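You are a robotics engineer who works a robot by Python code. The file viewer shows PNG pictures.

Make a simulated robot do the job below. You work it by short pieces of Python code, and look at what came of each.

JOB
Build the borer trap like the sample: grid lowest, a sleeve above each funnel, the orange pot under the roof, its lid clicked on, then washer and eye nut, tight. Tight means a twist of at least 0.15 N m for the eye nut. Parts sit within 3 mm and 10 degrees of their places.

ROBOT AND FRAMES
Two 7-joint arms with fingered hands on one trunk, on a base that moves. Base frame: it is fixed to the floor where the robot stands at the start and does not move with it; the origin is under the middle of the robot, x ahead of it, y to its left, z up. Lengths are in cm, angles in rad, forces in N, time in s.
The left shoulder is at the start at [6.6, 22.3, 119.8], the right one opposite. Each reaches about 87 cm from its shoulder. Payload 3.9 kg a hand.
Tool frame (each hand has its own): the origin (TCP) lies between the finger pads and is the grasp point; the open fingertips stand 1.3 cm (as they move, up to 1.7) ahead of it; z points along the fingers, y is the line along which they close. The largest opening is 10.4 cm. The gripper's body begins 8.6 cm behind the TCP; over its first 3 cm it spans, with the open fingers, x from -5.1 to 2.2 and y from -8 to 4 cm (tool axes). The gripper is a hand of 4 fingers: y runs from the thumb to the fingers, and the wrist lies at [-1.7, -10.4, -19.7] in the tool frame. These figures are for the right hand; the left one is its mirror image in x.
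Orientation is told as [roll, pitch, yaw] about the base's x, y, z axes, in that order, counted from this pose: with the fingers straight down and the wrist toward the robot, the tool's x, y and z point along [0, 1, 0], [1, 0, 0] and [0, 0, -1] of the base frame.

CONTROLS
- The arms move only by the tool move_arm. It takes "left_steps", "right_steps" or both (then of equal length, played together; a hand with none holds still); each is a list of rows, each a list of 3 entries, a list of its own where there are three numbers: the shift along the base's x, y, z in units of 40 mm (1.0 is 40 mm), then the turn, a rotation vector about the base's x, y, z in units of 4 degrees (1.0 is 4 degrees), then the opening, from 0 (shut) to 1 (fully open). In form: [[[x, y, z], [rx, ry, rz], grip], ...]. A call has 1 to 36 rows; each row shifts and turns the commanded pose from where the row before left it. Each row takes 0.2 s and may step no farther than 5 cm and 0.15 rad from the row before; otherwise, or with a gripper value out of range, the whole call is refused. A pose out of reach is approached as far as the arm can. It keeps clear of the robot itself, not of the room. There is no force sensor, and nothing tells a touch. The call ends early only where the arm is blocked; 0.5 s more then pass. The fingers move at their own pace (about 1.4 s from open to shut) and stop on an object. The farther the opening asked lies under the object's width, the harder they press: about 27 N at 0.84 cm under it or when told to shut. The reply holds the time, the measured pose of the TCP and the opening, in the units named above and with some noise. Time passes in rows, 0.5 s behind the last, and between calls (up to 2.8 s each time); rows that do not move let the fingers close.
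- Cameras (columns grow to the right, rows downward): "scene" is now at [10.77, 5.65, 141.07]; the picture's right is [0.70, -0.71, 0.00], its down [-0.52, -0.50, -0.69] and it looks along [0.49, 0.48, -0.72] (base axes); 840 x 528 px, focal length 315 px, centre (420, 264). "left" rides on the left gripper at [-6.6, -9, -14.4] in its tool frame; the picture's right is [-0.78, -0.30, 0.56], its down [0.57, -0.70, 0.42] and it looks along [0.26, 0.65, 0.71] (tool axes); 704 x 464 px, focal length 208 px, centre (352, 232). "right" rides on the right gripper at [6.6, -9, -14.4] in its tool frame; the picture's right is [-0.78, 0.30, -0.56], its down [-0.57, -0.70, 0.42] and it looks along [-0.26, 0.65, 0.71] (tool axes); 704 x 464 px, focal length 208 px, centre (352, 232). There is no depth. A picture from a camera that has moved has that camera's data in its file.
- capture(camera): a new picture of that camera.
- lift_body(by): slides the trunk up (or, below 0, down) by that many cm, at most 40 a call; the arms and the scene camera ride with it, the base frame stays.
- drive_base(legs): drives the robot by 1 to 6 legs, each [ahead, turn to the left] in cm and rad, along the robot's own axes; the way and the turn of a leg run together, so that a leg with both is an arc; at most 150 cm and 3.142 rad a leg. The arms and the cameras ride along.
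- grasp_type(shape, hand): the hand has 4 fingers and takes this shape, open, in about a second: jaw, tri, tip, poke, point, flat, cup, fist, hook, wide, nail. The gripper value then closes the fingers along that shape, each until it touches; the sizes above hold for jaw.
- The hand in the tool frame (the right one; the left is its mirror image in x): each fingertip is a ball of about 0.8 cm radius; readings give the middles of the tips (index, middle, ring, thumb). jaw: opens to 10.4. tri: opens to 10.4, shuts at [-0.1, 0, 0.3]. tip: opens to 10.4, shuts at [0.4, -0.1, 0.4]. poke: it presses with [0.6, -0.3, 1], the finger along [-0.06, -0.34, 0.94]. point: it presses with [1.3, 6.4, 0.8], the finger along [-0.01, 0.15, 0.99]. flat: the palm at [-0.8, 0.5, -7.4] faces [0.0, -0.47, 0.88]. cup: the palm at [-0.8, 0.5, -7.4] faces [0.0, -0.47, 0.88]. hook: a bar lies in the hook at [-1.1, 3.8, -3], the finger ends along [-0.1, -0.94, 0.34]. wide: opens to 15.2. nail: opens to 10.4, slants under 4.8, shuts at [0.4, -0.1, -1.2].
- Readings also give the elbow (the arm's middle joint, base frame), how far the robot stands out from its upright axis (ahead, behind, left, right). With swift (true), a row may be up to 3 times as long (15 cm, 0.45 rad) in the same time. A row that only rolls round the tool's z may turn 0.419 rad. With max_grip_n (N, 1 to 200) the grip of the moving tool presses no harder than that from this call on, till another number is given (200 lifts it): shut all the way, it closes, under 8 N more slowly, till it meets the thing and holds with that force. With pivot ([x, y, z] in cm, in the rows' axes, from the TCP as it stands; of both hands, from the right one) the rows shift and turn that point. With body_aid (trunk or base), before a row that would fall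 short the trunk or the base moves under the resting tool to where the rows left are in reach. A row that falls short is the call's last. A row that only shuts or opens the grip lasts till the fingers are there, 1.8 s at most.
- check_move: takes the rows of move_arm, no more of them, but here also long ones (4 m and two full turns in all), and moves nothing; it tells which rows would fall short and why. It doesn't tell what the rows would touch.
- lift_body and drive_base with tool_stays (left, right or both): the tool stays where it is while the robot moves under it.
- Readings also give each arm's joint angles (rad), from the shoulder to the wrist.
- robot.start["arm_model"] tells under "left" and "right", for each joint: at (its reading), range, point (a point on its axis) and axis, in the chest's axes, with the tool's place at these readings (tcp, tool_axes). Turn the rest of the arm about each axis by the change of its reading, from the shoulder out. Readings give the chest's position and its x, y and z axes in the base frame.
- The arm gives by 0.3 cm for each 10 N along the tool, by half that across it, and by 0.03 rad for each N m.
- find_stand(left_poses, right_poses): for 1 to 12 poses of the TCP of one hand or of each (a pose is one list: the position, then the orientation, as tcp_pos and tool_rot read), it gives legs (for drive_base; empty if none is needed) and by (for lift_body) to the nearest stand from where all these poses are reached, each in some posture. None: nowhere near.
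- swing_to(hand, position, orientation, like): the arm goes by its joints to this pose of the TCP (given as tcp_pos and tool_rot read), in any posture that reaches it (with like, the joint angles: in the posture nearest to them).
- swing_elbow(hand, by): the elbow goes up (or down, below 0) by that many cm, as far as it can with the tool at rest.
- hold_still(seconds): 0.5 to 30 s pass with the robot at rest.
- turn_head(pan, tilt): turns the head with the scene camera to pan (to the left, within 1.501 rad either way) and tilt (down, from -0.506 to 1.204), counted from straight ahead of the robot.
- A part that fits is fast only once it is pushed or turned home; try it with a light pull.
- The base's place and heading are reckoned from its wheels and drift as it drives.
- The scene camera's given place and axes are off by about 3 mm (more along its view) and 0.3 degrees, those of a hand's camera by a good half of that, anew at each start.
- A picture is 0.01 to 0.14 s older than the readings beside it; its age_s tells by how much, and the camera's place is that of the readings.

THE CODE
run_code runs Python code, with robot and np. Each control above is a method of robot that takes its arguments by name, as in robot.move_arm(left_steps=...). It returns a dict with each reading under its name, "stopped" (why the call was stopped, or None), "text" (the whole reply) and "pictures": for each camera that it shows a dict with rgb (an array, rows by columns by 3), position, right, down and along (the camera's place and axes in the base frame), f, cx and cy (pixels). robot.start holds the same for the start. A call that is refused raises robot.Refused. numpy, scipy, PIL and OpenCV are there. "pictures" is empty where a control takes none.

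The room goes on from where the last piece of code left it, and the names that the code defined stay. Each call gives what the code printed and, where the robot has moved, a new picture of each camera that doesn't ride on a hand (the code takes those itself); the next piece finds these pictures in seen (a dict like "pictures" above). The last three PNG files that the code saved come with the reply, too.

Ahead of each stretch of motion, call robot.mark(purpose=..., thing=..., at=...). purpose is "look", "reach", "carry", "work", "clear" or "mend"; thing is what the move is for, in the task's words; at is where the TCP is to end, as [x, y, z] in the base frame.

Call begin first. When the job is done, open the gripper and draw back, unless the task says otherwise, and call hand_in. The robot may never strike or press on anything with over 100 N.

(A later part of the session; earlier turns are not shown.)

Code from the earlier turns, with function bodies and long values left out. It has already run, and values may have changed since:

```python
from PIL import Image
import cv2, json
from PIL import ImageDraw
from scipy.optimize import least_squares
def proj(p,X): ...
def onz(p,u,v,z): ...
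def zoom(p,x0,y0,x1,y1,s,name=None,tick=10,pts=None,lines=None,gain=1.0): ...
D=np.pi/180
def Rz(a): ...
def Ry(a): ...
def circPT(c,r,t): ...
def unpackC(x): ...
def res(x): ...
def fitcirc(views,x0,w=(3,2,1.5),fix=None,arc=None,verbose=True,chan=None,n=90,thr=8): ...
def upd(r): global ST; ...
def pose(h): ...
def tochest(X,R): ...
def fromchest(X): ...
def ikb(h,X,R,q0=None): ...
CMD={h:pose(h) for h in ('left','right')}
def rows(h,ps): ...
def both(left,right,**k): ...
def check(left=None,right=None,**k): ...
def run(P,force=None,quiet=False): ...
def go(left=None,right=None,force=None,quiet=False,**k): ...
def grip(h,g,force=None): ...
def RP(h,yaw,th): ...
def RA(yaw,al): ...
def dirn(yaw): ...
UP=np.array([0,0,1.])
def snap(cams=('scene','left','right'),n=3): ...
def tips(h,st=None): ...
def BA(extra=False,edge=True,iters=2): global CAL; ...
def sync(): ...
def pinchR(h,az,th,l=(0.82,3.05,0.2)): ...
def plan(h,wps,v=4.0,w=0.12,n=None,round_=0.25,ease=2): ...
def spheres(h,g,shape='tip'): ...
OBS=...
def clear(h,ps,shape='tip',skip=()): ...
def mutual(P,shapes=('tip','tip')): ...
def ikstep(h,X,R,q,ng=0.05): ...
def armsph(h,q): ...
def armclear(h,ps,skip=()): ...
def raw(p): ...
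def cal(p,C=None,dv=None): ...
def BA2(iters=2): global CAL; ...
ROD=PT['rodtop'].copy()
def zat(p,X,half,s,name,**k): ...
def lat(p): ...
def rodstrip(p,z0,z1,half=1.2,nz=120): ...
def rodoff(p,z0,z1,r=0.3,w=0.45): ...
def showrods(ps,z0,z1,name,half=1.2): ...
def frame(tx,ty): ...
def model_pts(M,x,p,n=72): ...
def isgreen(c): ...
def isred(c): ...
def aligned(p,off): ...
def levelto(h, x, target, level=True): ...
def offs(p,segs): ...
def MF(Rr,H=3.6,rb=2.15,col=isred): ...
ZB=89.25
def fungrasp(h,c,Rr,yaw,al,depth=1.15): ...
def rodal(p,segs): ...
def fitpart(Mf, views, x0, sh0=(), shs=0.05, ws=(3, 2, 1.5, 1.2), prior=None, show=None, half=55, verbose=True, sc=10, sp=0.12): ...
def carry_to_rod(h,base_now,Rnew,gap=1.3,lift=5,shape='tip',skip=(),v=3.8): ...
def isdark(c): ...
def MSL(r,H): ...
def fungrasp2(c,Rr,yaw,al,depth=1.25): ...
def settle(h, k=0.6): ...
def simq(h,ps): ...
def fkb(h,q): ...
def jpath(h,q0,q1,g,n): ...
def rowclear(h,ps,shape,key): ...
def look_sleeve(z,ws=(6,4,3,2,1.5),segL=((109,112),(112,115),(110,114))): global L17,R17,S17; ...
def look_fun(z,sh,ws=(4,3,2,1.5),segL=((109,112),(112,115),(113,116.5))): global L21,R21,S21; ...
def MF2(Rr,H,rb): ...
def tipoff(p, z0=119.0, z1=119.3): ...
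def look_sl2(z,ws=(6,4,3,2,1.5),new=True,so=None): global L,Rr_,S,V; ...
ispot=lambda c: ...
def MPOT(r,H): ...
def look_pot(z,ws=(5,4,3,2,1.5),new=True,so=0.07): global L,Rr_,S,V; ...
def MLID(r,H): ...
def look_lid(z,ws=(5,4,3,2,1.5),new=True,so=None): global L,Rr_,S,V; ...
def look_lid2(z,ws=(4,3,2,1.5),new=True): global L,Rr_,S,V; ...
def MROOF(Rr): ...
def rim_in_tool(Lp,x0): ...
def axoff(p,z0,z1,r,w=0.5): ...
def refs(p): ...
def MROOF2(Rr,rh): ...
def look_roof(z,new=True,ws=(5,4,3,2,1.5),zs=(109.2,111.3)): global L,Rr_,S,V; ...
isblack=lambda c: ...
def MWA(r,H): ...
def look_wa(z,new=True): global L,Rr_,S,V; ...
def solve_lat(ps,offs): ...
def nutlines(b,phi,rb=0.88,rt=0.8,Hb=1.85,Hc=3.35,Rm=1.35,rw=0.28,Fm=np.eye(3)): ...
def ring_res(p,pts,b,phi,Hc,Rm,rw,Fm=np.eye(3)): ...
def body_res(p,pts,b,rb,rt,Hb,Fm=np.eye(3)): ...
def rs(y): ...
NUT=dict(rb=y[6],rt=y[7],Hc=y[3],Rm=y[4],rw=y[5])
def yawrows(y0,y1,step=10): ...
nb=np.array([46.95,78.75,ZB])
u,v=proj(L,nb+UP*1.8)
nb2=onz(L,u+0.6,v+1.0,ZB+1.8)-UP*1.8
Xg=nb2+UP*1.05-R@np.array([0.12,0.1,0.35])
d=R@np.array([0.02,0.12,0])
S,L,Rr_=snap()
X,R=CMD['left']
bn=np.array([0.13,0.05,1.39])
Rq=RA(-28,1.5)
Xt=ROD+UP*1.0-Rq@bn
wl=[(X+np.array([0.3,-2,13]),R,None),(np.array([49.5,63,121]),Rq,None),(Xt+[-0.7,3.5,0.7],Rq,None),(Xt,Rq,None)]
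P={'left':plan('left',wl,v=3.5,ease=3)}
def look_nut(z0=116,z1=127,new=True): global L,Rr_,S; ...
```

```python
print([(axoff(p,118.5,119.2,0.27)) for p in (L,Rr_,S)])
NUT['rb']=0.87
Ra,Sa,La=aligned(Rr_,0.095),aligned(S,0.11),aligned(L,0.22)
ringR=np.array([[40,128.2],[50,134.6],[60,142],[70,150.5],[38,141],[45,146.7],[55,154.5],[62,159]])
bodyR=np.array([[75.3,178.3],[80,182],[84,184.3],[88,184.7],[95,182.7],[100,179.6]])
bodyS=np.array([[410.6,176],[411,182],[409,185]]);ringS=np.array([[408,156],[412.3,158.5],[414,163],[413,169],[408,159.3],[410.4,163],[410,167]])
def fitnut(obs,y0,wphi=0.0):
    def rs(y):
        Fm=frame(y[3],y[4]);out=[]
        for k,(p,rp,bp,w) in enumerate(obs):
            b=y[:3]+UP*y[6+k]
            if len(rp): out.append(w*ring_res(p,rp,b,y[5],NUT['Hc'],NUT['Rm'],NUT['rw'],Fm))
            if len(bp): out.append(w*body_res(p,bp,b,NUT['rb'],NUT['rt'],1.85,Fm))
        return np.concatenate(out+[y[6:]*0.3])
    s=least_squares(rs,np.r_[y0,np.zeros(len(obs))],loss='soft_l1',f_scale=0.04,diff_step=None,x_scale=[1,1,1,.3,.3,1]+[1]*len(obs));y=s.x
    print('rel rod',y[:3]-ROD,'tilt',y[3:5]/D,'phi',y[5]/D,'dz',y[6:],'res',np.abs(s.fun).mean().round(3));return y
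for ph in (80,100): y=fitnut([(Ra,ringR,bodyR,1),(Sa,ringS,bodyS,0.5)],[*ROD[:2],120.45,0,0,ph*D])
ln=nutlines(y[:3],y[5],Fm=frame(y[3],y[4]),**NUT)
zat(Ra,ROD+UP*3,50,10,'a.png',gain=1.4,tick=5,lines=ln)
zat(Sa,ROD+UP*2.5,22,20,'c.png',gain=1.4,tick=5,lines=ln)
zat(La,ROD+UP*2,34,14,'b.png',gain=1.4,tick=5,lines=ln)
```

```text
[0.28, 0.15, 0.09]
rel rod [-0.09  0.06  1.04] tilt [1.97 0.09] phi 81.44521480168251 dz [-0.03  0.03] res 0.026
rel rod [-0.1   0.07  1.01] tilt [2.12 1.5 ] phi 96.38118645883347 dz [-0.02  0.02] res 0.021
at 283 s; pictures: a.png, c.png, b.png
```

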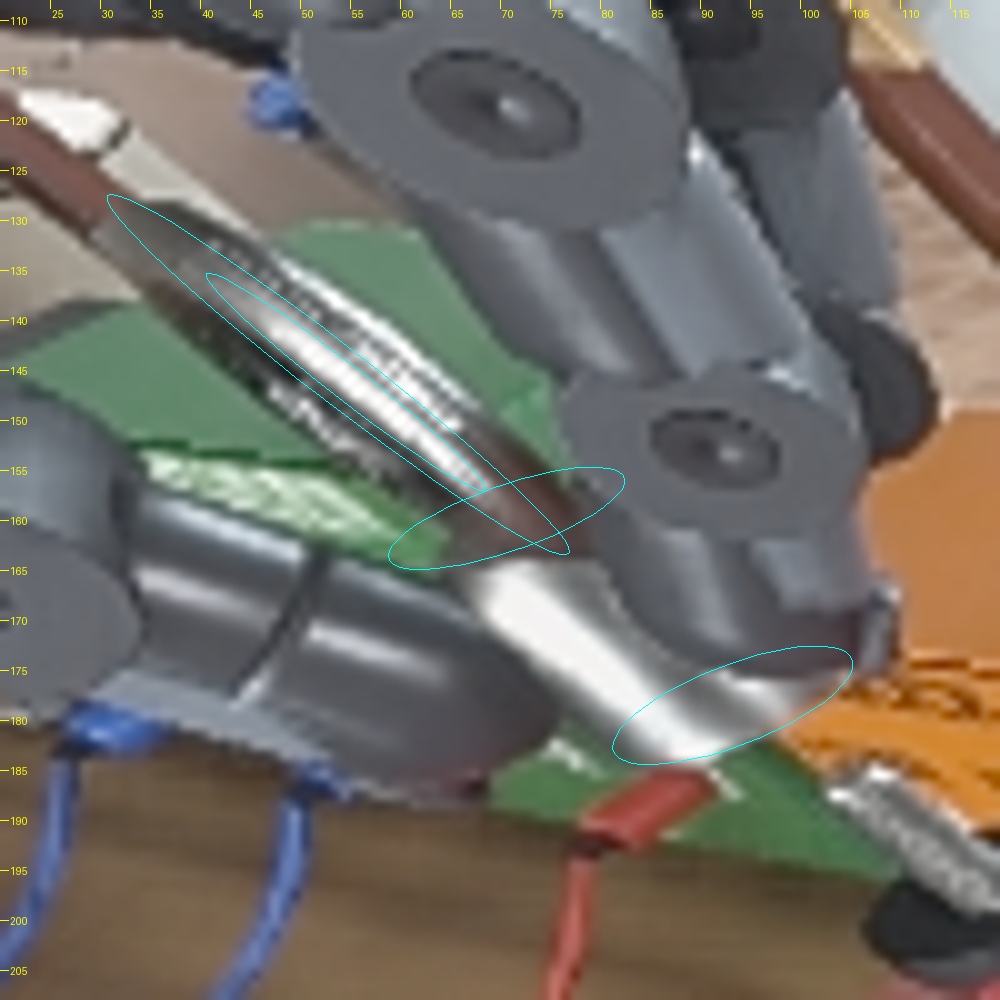

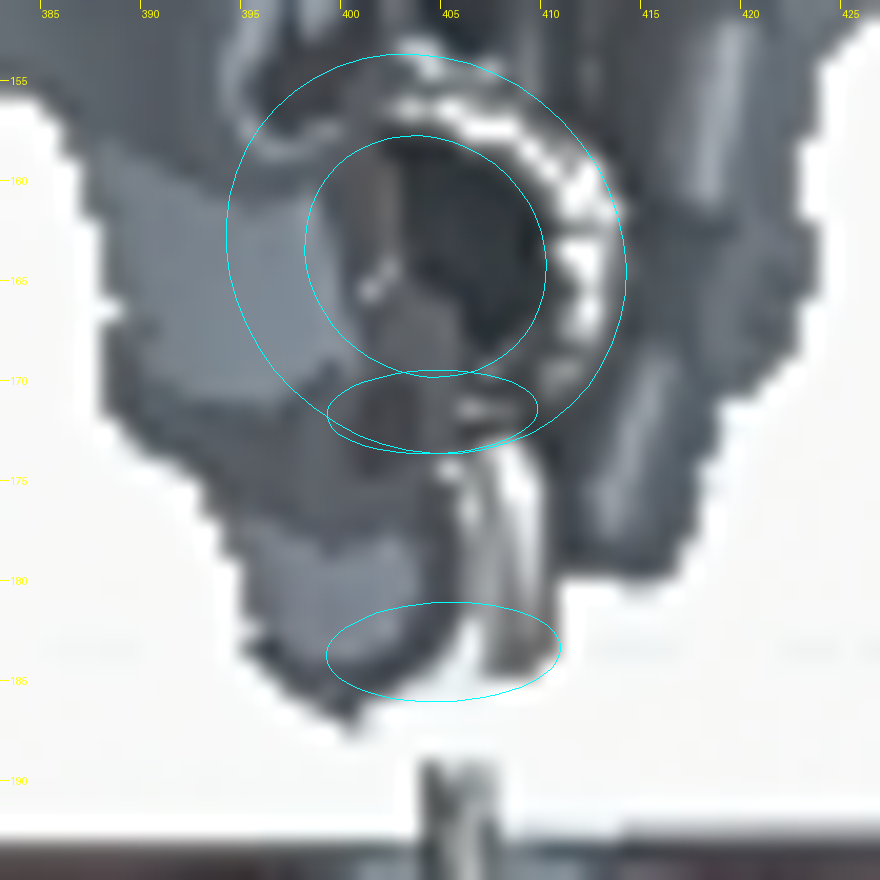

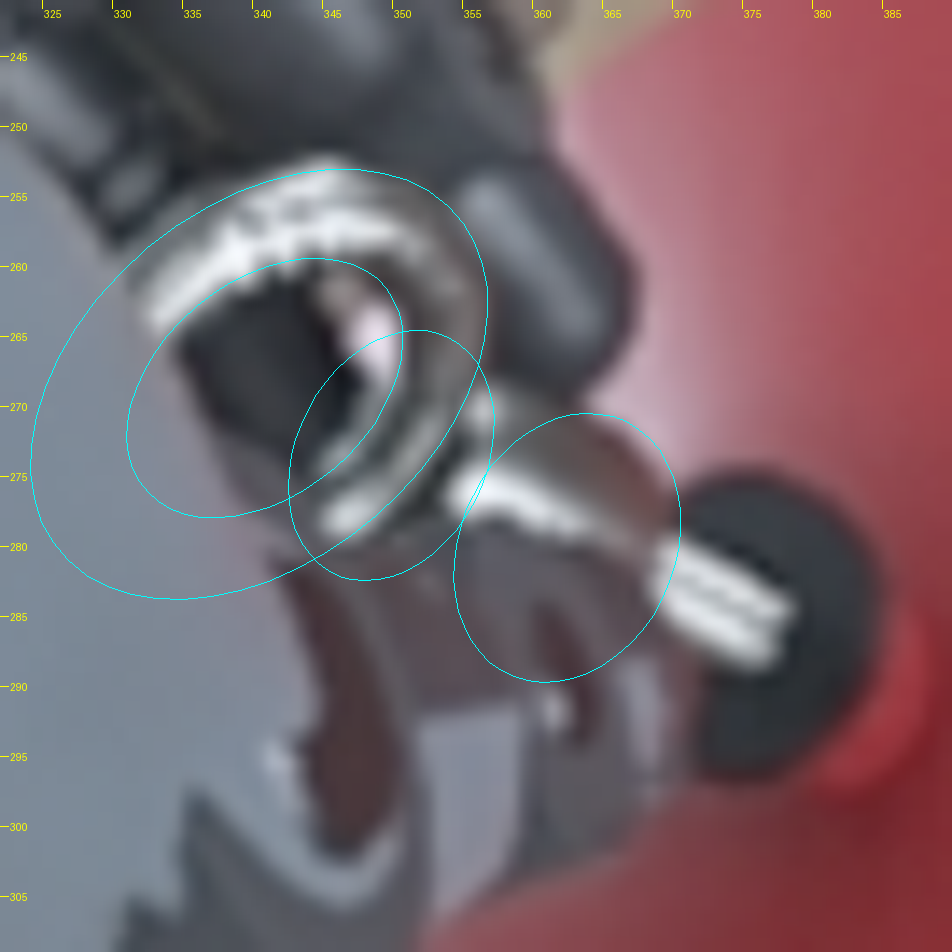

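```python
xn=np.array([ROD[0]-0.08,ROD[1]+0.09,ROD[2]+1.03,2.0*D,1.2*D])
sync();Xn,Rn=levelto('left',xn,ROD+UP*0.35)
X,R=CMD['left'];bn=R.T@(xn[:3]-X);an=R.T@frame(xn[3],xn[4])[:,2];print('base in tool',bn,'axis in tool',an)
go(left=[(Xn,Rn,None)],n=3)
def strips(ps,z0,z1,name,half=1.6,sc=120):
    ims=[]
    for p in ps:
        a,s,z=rodstrip(p,z0,z1,half,nz=int((z1-z0)*sc));a=cv2.resize((255*(a.clip(0,255)/255)**(1/1.3)).astype(np.uint8),(int(2*half*sc),a.shape[0]),interpolation=cv2.INTER_CUBIC)
        im=Image.fromarray(a);d=ImageDraw.Draw(im)
        for zz in np.arange(np.ceil(z0*2)/2,z1,0.5):
            y=(z1-zz)*sc;d.text((2,y-5),str(zz),fill=(255,255,0))
            for xx in (-.87,-.28,.28,.87): d.line([((xx+half)*sc,y-5),((xx+half)*sc,y+5)],fill=(0,255,255))
        ims+=[np.array(im),np.zeros((a.shape[0],6,3),np.uint8)]
    Image.fromarray(np.hstack(ims)).save(name)
S,L,Rr_=snap()
print([(axoff(p,118.3,119.0,0.27),axoff(p,116.7,117.4,0.8)) for p in (L,Rr_,S)])
strips([L,Rr_,S],116.5,124.5,'b.png')
```

```text
base in tool [0.3  0.01 1.46] axis in tool [ 0.02  0.06 -1.  ]
left X [ 52.26  46.79 121.12] err [ 0.23  0.06 -0.06] rot err deg [ 0.27 -0.04 -0.03] w 0.66 
 tips [[-0.82, 1.06, 0.34], [1.06, 1.08, 0.37], [2.99, -0.45, -6.51], [0.0, -1.2, 0.14]] q [1.288, 0.801, -0.641, 1.983, 1.141, -1.634, 0.759] elbow [22.63, 72.76, 120.14]
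[(0.125, 0.11), (0.14, 0.1), (0.08, 0.17)]
at 284 s; pictures: scene, b.png
```

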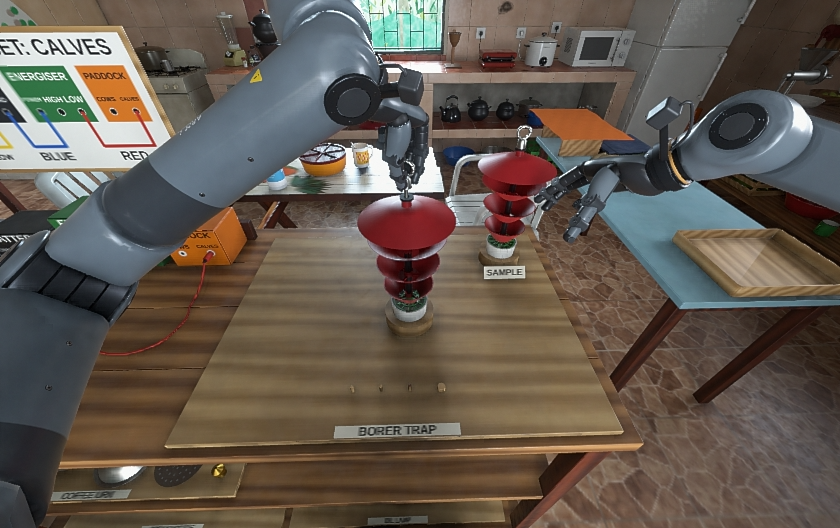

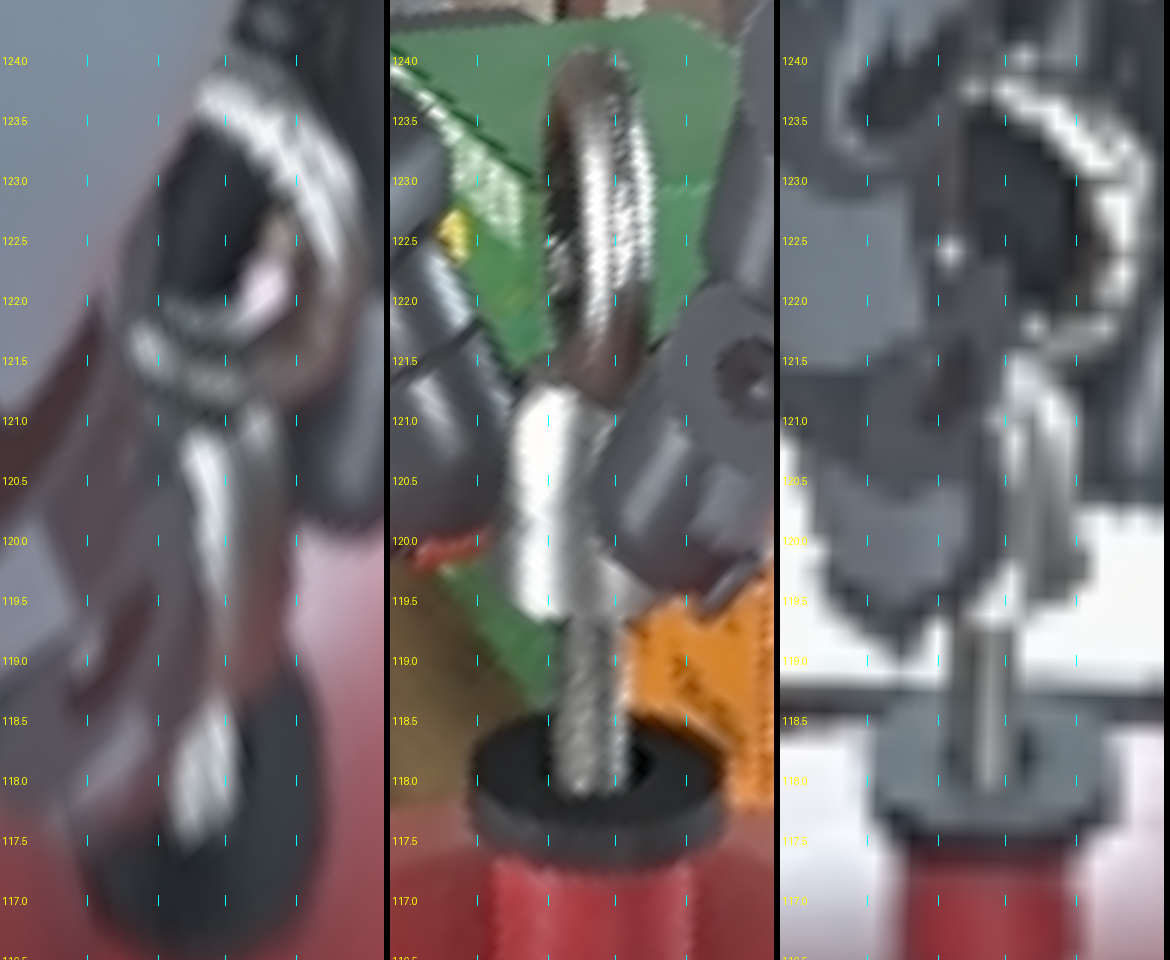

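```python
sync();X,R=CMD['left'];Xn0=X.copy()
d=np.array([-0.02,-0.04,0])
go(left=[(X+d-UP*0.75,R,None)],n=5,ease=1)
S,L,Rr_=snap()
print([(axoff(p,116.7,117.4,0.8)) for p in (L,Rr_,S)])
strips([L,Rr_,S],116.5,124.5,'b.png')
```

```text
left X [ 52.2   46.82 120.4 ] err [-0.04  0.07  0.03] rot err deg [0. 0. 0.] w 0.66 
 tips [[-0.82, 1.06, 0.34], [1.06, 1.08, 0.37], [2.99, -0.45, -6.51], [0.0, -1.2, 0.14]] q [1.274, 0.803, -0.648, 1.991, 1.131, -1.625, 0.761] elbow [22.81, 72.92, 119.47]
[0.36, 0.12, 0.2]
at 285 s; pictures: scene, b.png
```

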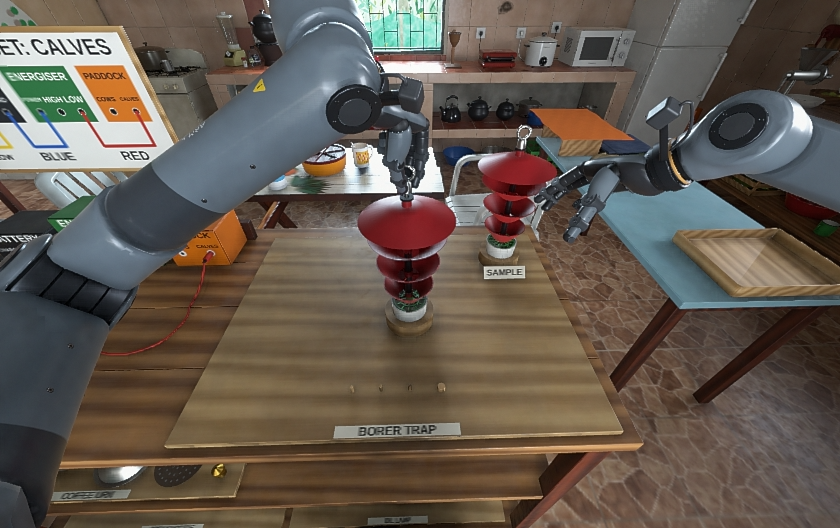

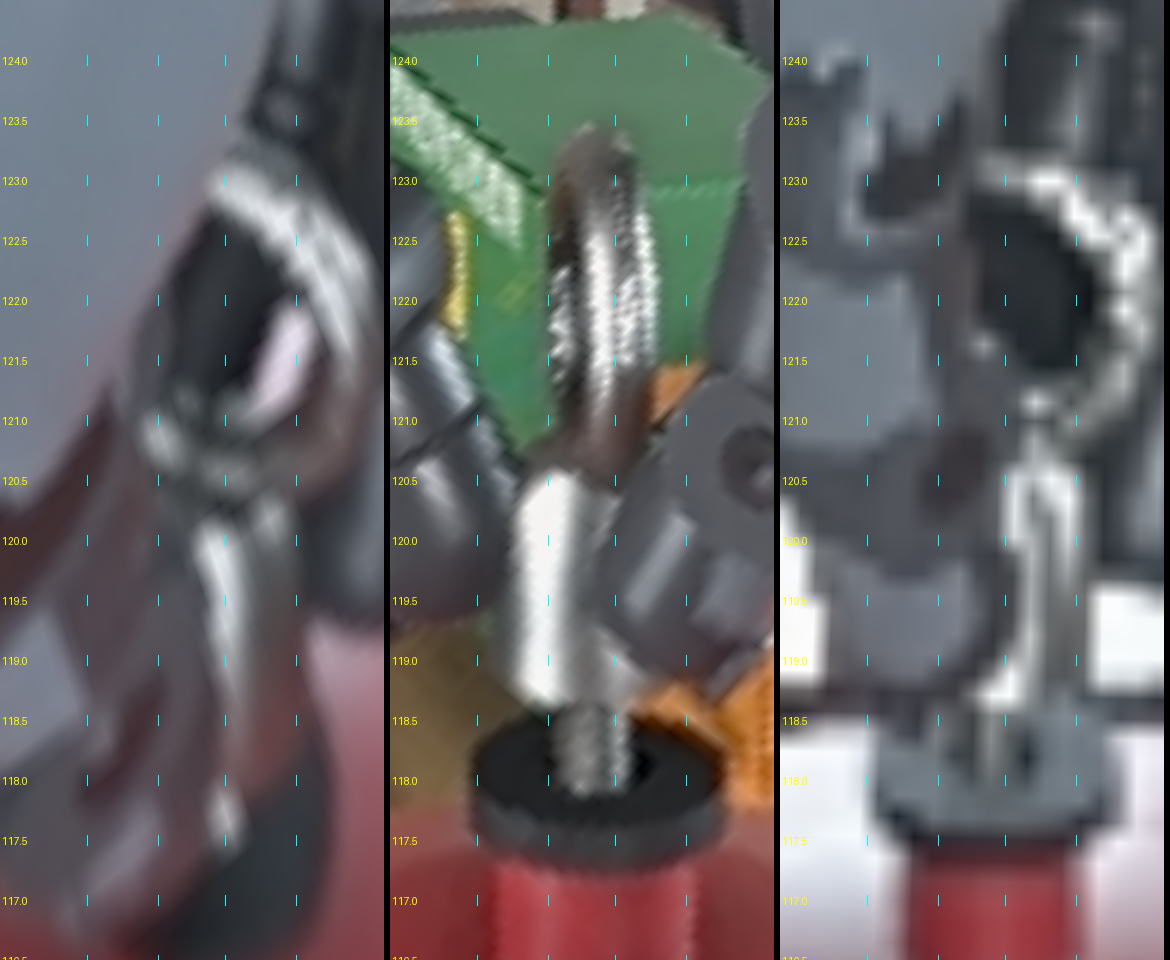

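```python
X,R=CMD['left']
go(left=[(X-UP*0.45,R,None)],n=3,ease=0)
S,L,Rr_=snap()
strips([L,Rr_,S],116.5,124.5,'b.png')
```

```text
left X [ 52.17  46.7  120.05] err [-0.07 -0.05  0.13] rot err deg [-0.03 -0.11 -0.17] w 0.66 
 tips [[-0.82, 1.06, 0.34], [1.06, 1.08, 0.37], [2.99, -0.45, -6.51], [0.0, -1.2, 0.14]] q [1.264, 0.805, -0.651, 1.998, 1.124, -1.618, 0.763] elbow [22.31, 72.85, 119.38]
at 286 s; pictures: scene, b.png
```

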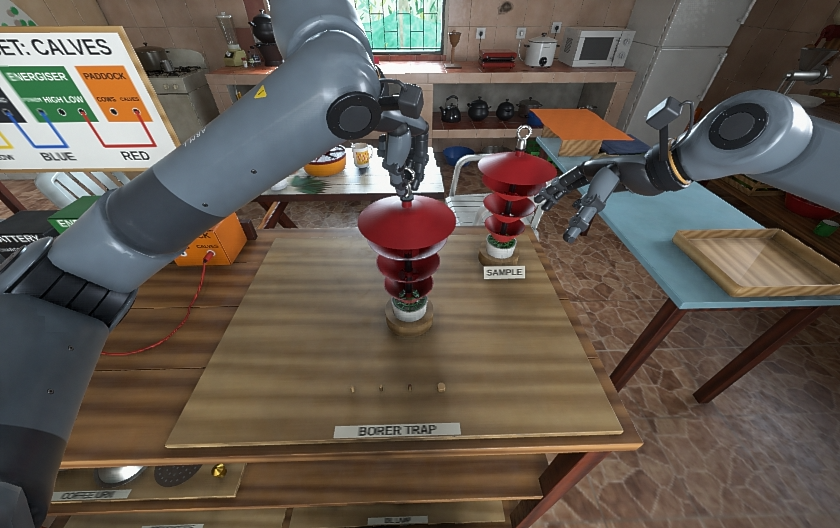

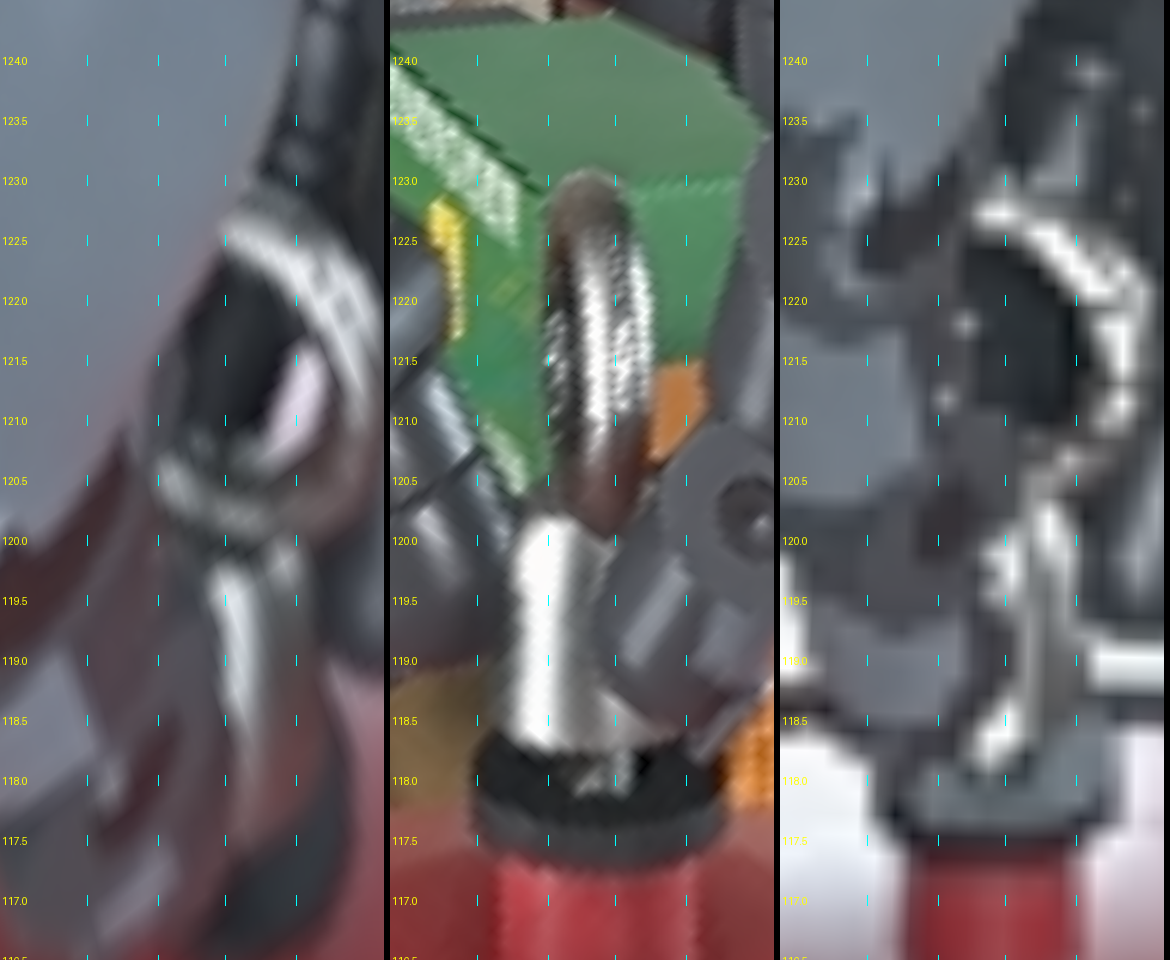

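```python
def turn(ang,dz=0.0,g=0.0,b=None,step=7.5,pre=0.0,ease=2):
    X,R=CMD['left'];Pv=X+R@(bn if b is None else b)
    n=1
    prof=lambda n:np.minimum(1,np.minimum(np.arange(n)+1,n-np.arange(n))/(ease+1))
    while prof(n).sum()*step<abs(ang): n+=1
    u=np.cumsum(prof(n));u/=u[-1];ps=[]
    for k,t in enumerate(u):
        Q=Rz(ang*t*D);ps.append((Pv+Q@(X-Pv)+UP*(dz*t+pre*min(1,(k+1)/2)),Q@R,g))
    return ps
ps=turn(-92,dz=-0.05,pre=-0.15)
clear('left',ps,'tri');armclear('left',ps);mutual({'left':ps},('tri','tri'))
robot.mark(purpose='work',thing='eye nut',at=ps[-1][0].tolist())
Lb,Rb,Sb=L,Rr_,S
run({'left':ps},force=15)
S,L,Rr_=snap()
strips([Rb,Rr_,Sb,S],116.5,124.5,'b.png')
a=np.hstack([np.array(zoom(p,320,240,385,305,10,gain=1.4)) for p in (Lb,L)]);Image.fromarray(a).save('a.png')
```

```text
left clearance {'rod': (-0.4, 3.0, 7.0), 'hub': (0.4, 14.0, 0.0), 'roof2': (1.6, 12.0, 0.0), 'pot': (2.2, 12.0, 0.0), 'roof': (2.9, 12.0, 0.0), 'sl3': (5.7, 14.0, 0.0)}
left arm clearance {} q [ 1.44  0.61 -0.56  1.25  1.98 -1.86 -0.96] margin 0.15 elbow [ 26.44  67.52 122.38]
hand to hand 19.3
left X [ 51.94  47.25 120.01] err [-0.16  0.02  0.29] rot err deg [-0.18 -0.25  0.17] w 0.61 
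 tips [[-0.83, 1.02, 0.38], [1.1, 0.88, 0.42], [2.99, -0.45, -6.51], [-0.12, -1.24, 0.3]] q [1.449, 0.632, -0.578, 1.267, 2.012, -1.845, -0.96] elbow [26.17, 68.06, 122.98]
at 289 s; pictures: scene, b.png, a.png
```

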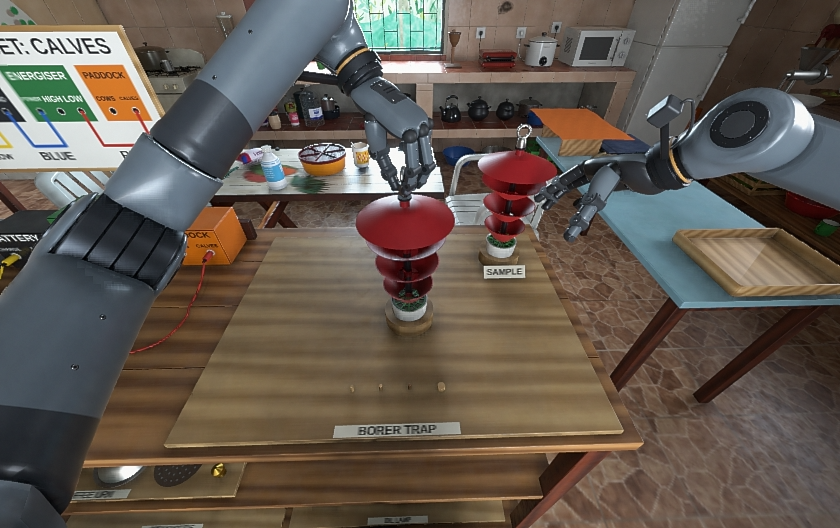

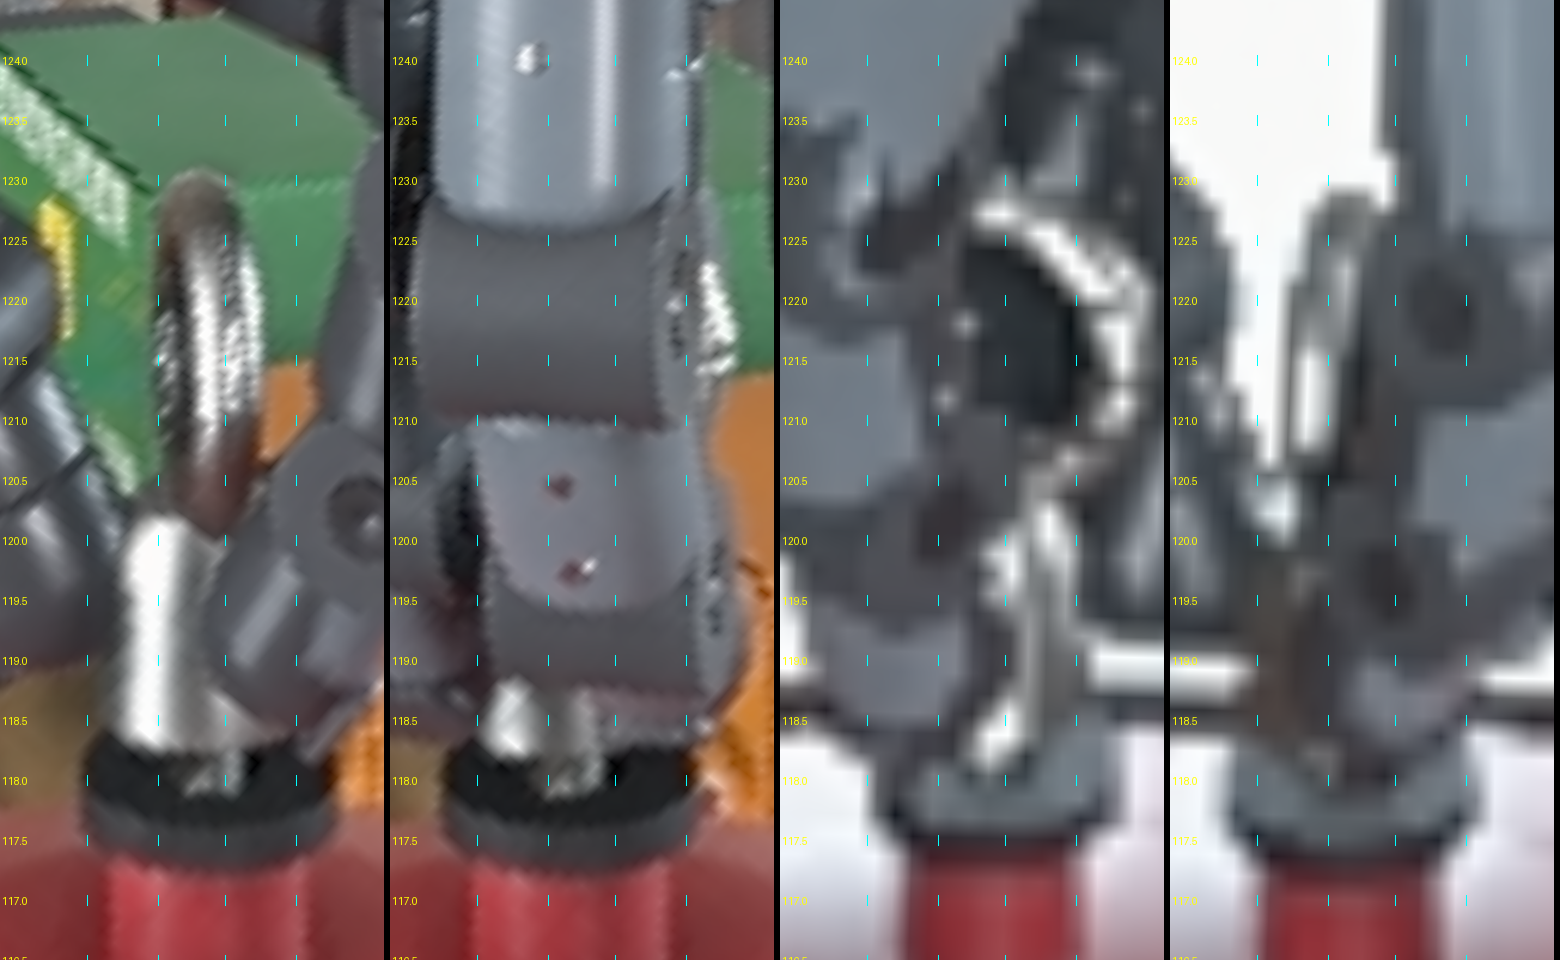

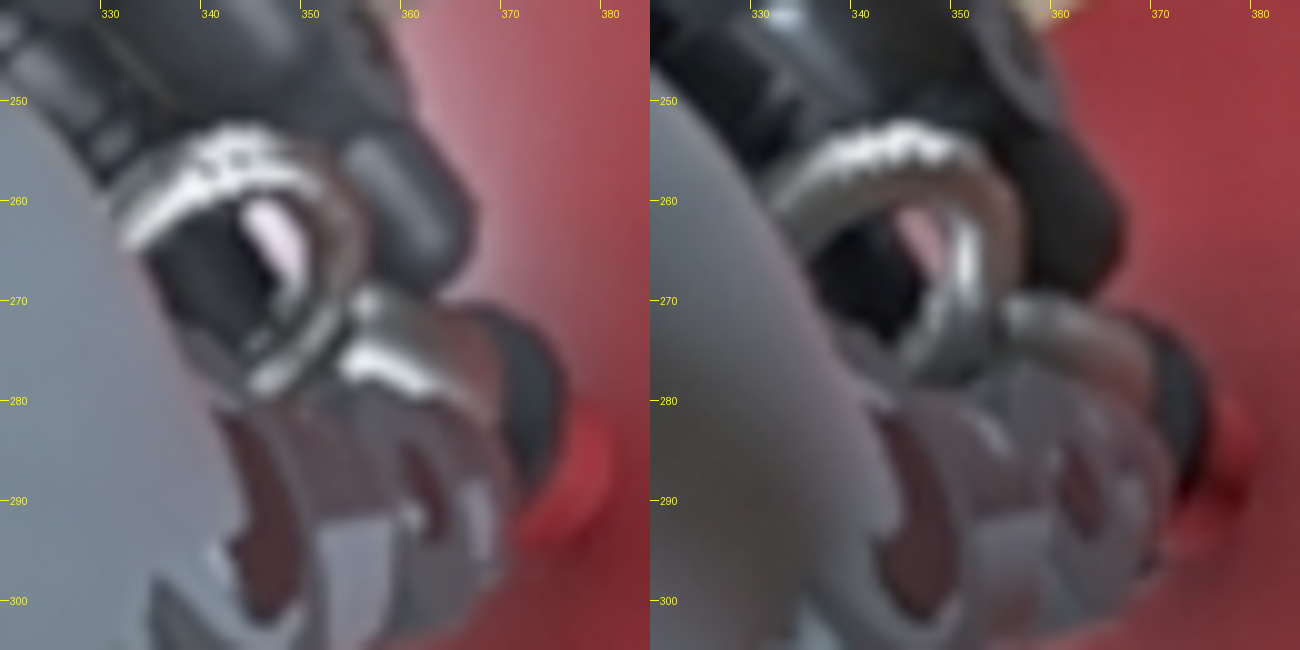

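```python
def shift(p,q,box):
    x0,y0,x1,y1=box;a=cv2.cvtColor(p['rgb'],cv2.COLOR_RGB2GRAY)[y0:y1,x0:x1].astype(np.float32);b=cv2.cvtColor(q['rgb'],cv2.COLOR_RGB2GRAY)[y0:y1,x0:x1].astype(np.float32)
    W=np.eye(2,3,dtype=np.float32);cc,W=cv2.findTransformECC(a,b,W,cv2.MOTION_TRANSLATION,(3,100,1e-5),None,3);return W[:,2].round(2),round(cc,3)
for nm,box in (('label',(330,418,470,442)),('sample base',(478,230,530,285)),('stand',(382,312,436,340)),('cup',(388,300,430,325)),('f1',(380,275,436,300)),('f2',(372,258,442,280)),('roof',(355,215,458,250))):
    print('scene',nm,shift(Sb,S,box))
for nm,box in (('label',(100,410,220,464)),('stand',(215,270,280,328)),('f1',(190,255,252,308)),('roof',(55,225,140,295))):
    print('right',nm,shift(Rb,Rr_,box))
a=np.hstack([np.array(zoom(p,185,245,285,335,8,gain=1.3)) for p in (Rb,Rr_)]);Image.fromarray(a).save('a.png')
a=np.hstack([np.array(zoom(p,372,270,446,344,10,gain=1.3)) for p in (Sb,S)]);Image.fromarray(a).save('b.png')
```

```text
scene label (array([-0.24, -0.42], dtype=float32), 0.929)
scene sample base (array([ 0.02, -0.53], dtype=float32), 0.992)
scene stand (array([-0.25, -0.31], dtype=float32), 0.957)
scene cup (array([-0.3 , -0.31], dtype=float32), 0.967)
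scene f1 (array([-0.63, -0.22], dtype=float32), 0.986)
scene f2 (array([-1.07,  0.09], dtype=float32), 0.987)
scene roof (array([-1.69,  0.1 ], dtype=float32), 0.988)
right label (array([ 0.04, -0.4 ], dtype=float32), 0.981)
right stand (array([-0.46,  0.06], dtype=float32), 0.985)
right f1 (array([-0.92,  0.22], dtype=float32), 0.975)
right roof (array([-1.64,  1.15], dtype=float32), 0.929)
at 289 s; pictures: a.png, b.png
```

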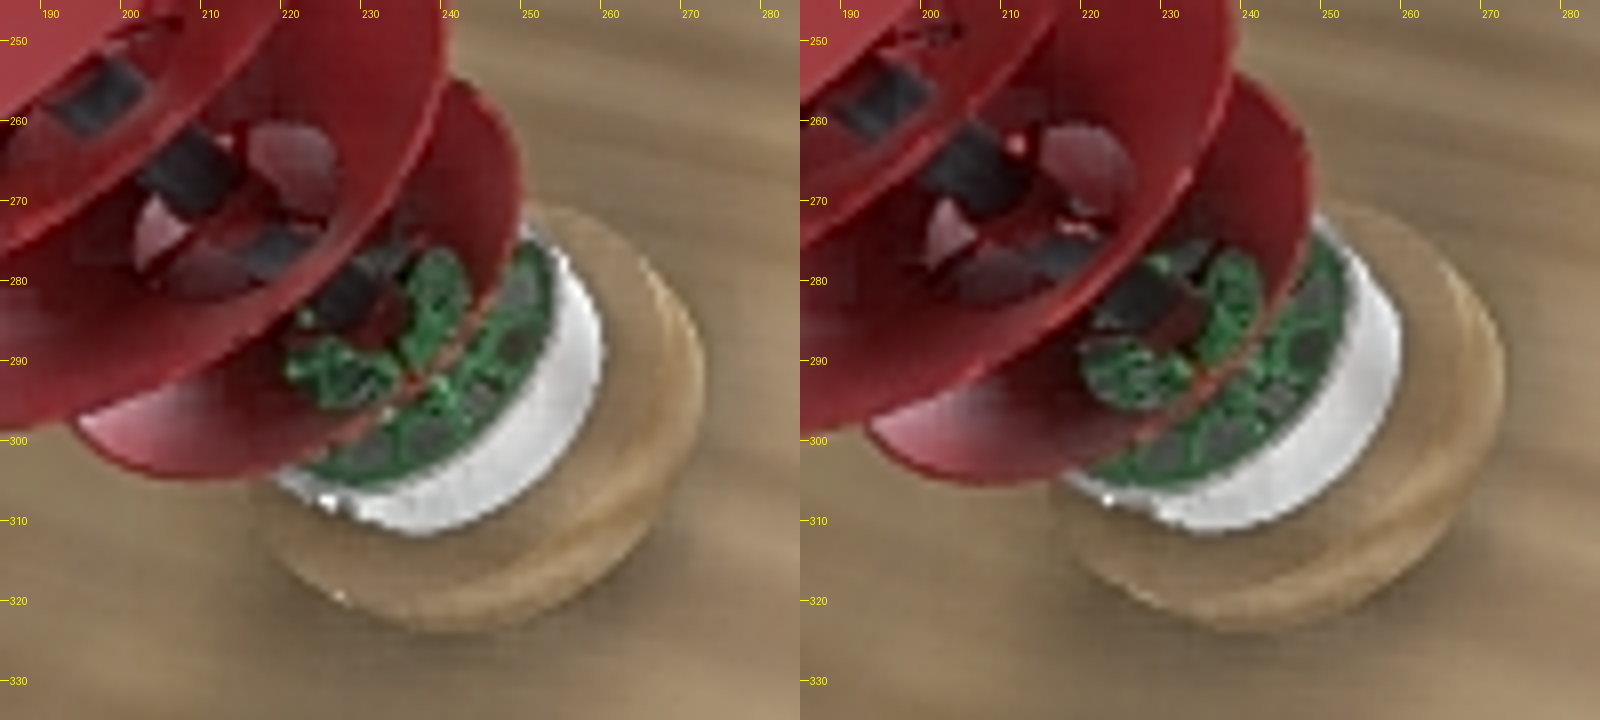

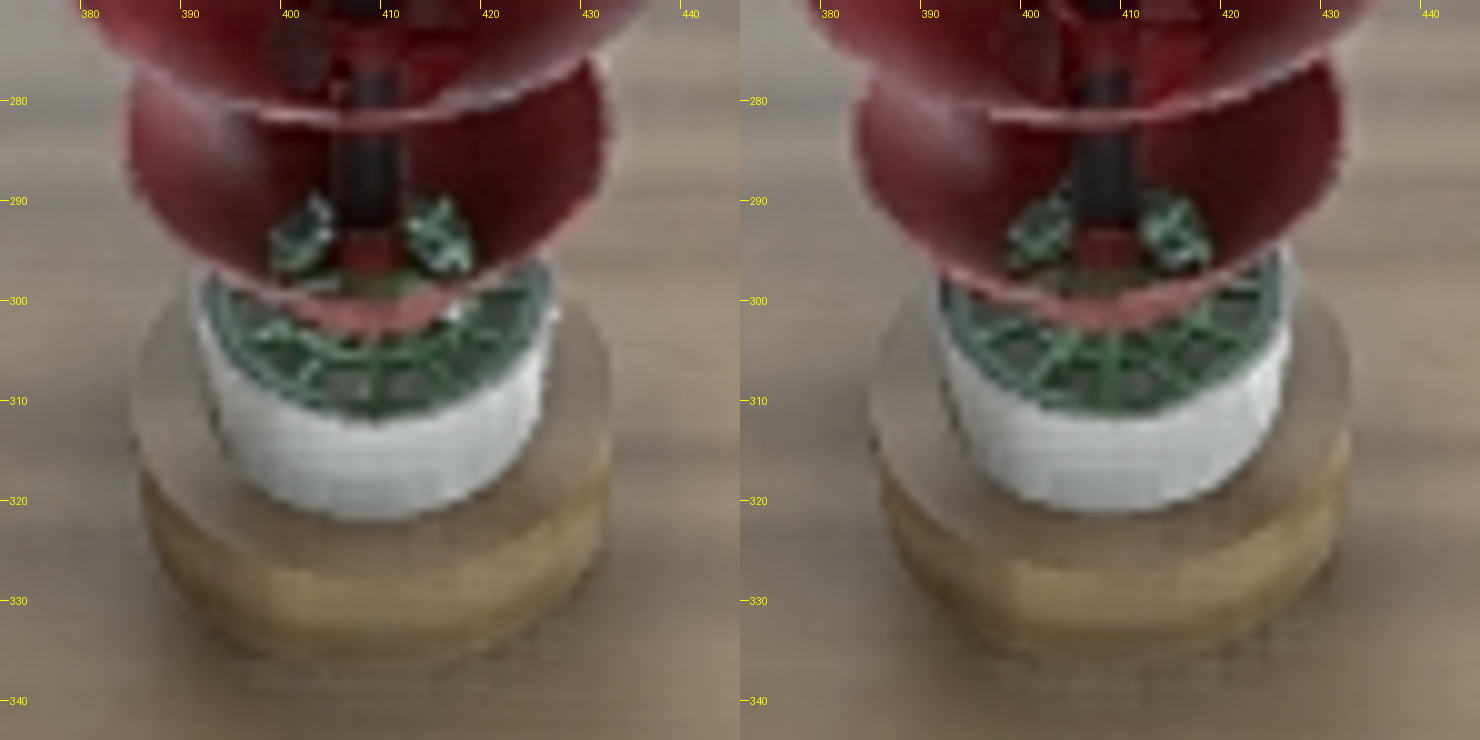

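```python
bt=np.array([0.12,0.1,0.35])
X,R=CMD['left']
X1=X+np.array([0.24,-0.2,0.22])
run({'left':[(X+(X1-X)*0.5,R,0.0),(X1,R,0.0)]},quiet=True)
grip('left',0.25)
S,L,Rr_=snap();S1_,R1_=S,Rr_
ps=turn(165,g=0.25,b=bt,step=8.3)
clear('left',ps,'tri');mutual({'left':ps},('tri','tri'))
print(robot.check_move(left_steps=rows('left',ps))['text'][:200])
run({'left':ps})
S,L,Rr_=snap()
strips([R1_,Rr_,S1_,S],116.5,124.5,'b.png')
zoom(L,315,235,395,310,11,'a.png',gain=1.4,pts=[ROD+[0.1,-0.07,0.2]]+list(tips('left')))
print(tips('left'))
```

```text
left X [ 52.33  47.01 119.97] err [-0.01 -0.02  0.03] rot err deg [-0.13 -0.03 -0.01] w 2.55 
 tips [[-0.86, 2.11, 0.45], [1.11, 2.12, 0.39], [3.03, -0.74, -5.54], [0.02, -2.11, 0.27]] q [1.457, 0.62, -0.581, 1.25, 2.007, -1.848, -0.963] elbow [26.3, 67.73, 122.93]
left clearance {'rod': (0.8, 12.0, 7.0), 'hub': (0.8, 6.0, 7.0), 'roof2': (1.9, 0.0, 7.0), 'pot': (2.5, 0.0, 7.0), 'roof': (3.2, 0.0, 7.0)}
hand to hand 10.6
every row is in reach
left fingertips at the last pose, as now bent (base frame): [[54.2, 48.1, 119.6], [52.4, 49.1, 119.7], [49.4, 47.3, 125.5], [51.3, 44.9, 119.5]]
left X [ 52.37  46.74 119.89] err [-0.12  0.03 -0.05] rot err deg [-0.05  0.03  0.05] w 2.55 
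 tips [[-0.86, 2.11, 0.45], [1.11, 2.12, 0.39], [2.99, -0.75, -5.38], [-0.02, -2.2, 0.33]] q [2.014, 0.745, -1.459, 1.749, 1.501, -1.89, 2.082] elbow [23.51, 64.84, 136.87]
[[ 54.17  48.17 119.54]
 [ 52.46  49.15 119.65]
 [ 49.38  47.24 125.3 ]
 [ 51.3   44.85 119.43]]
at 296 s; pictures: scene, b.png, a.png
```

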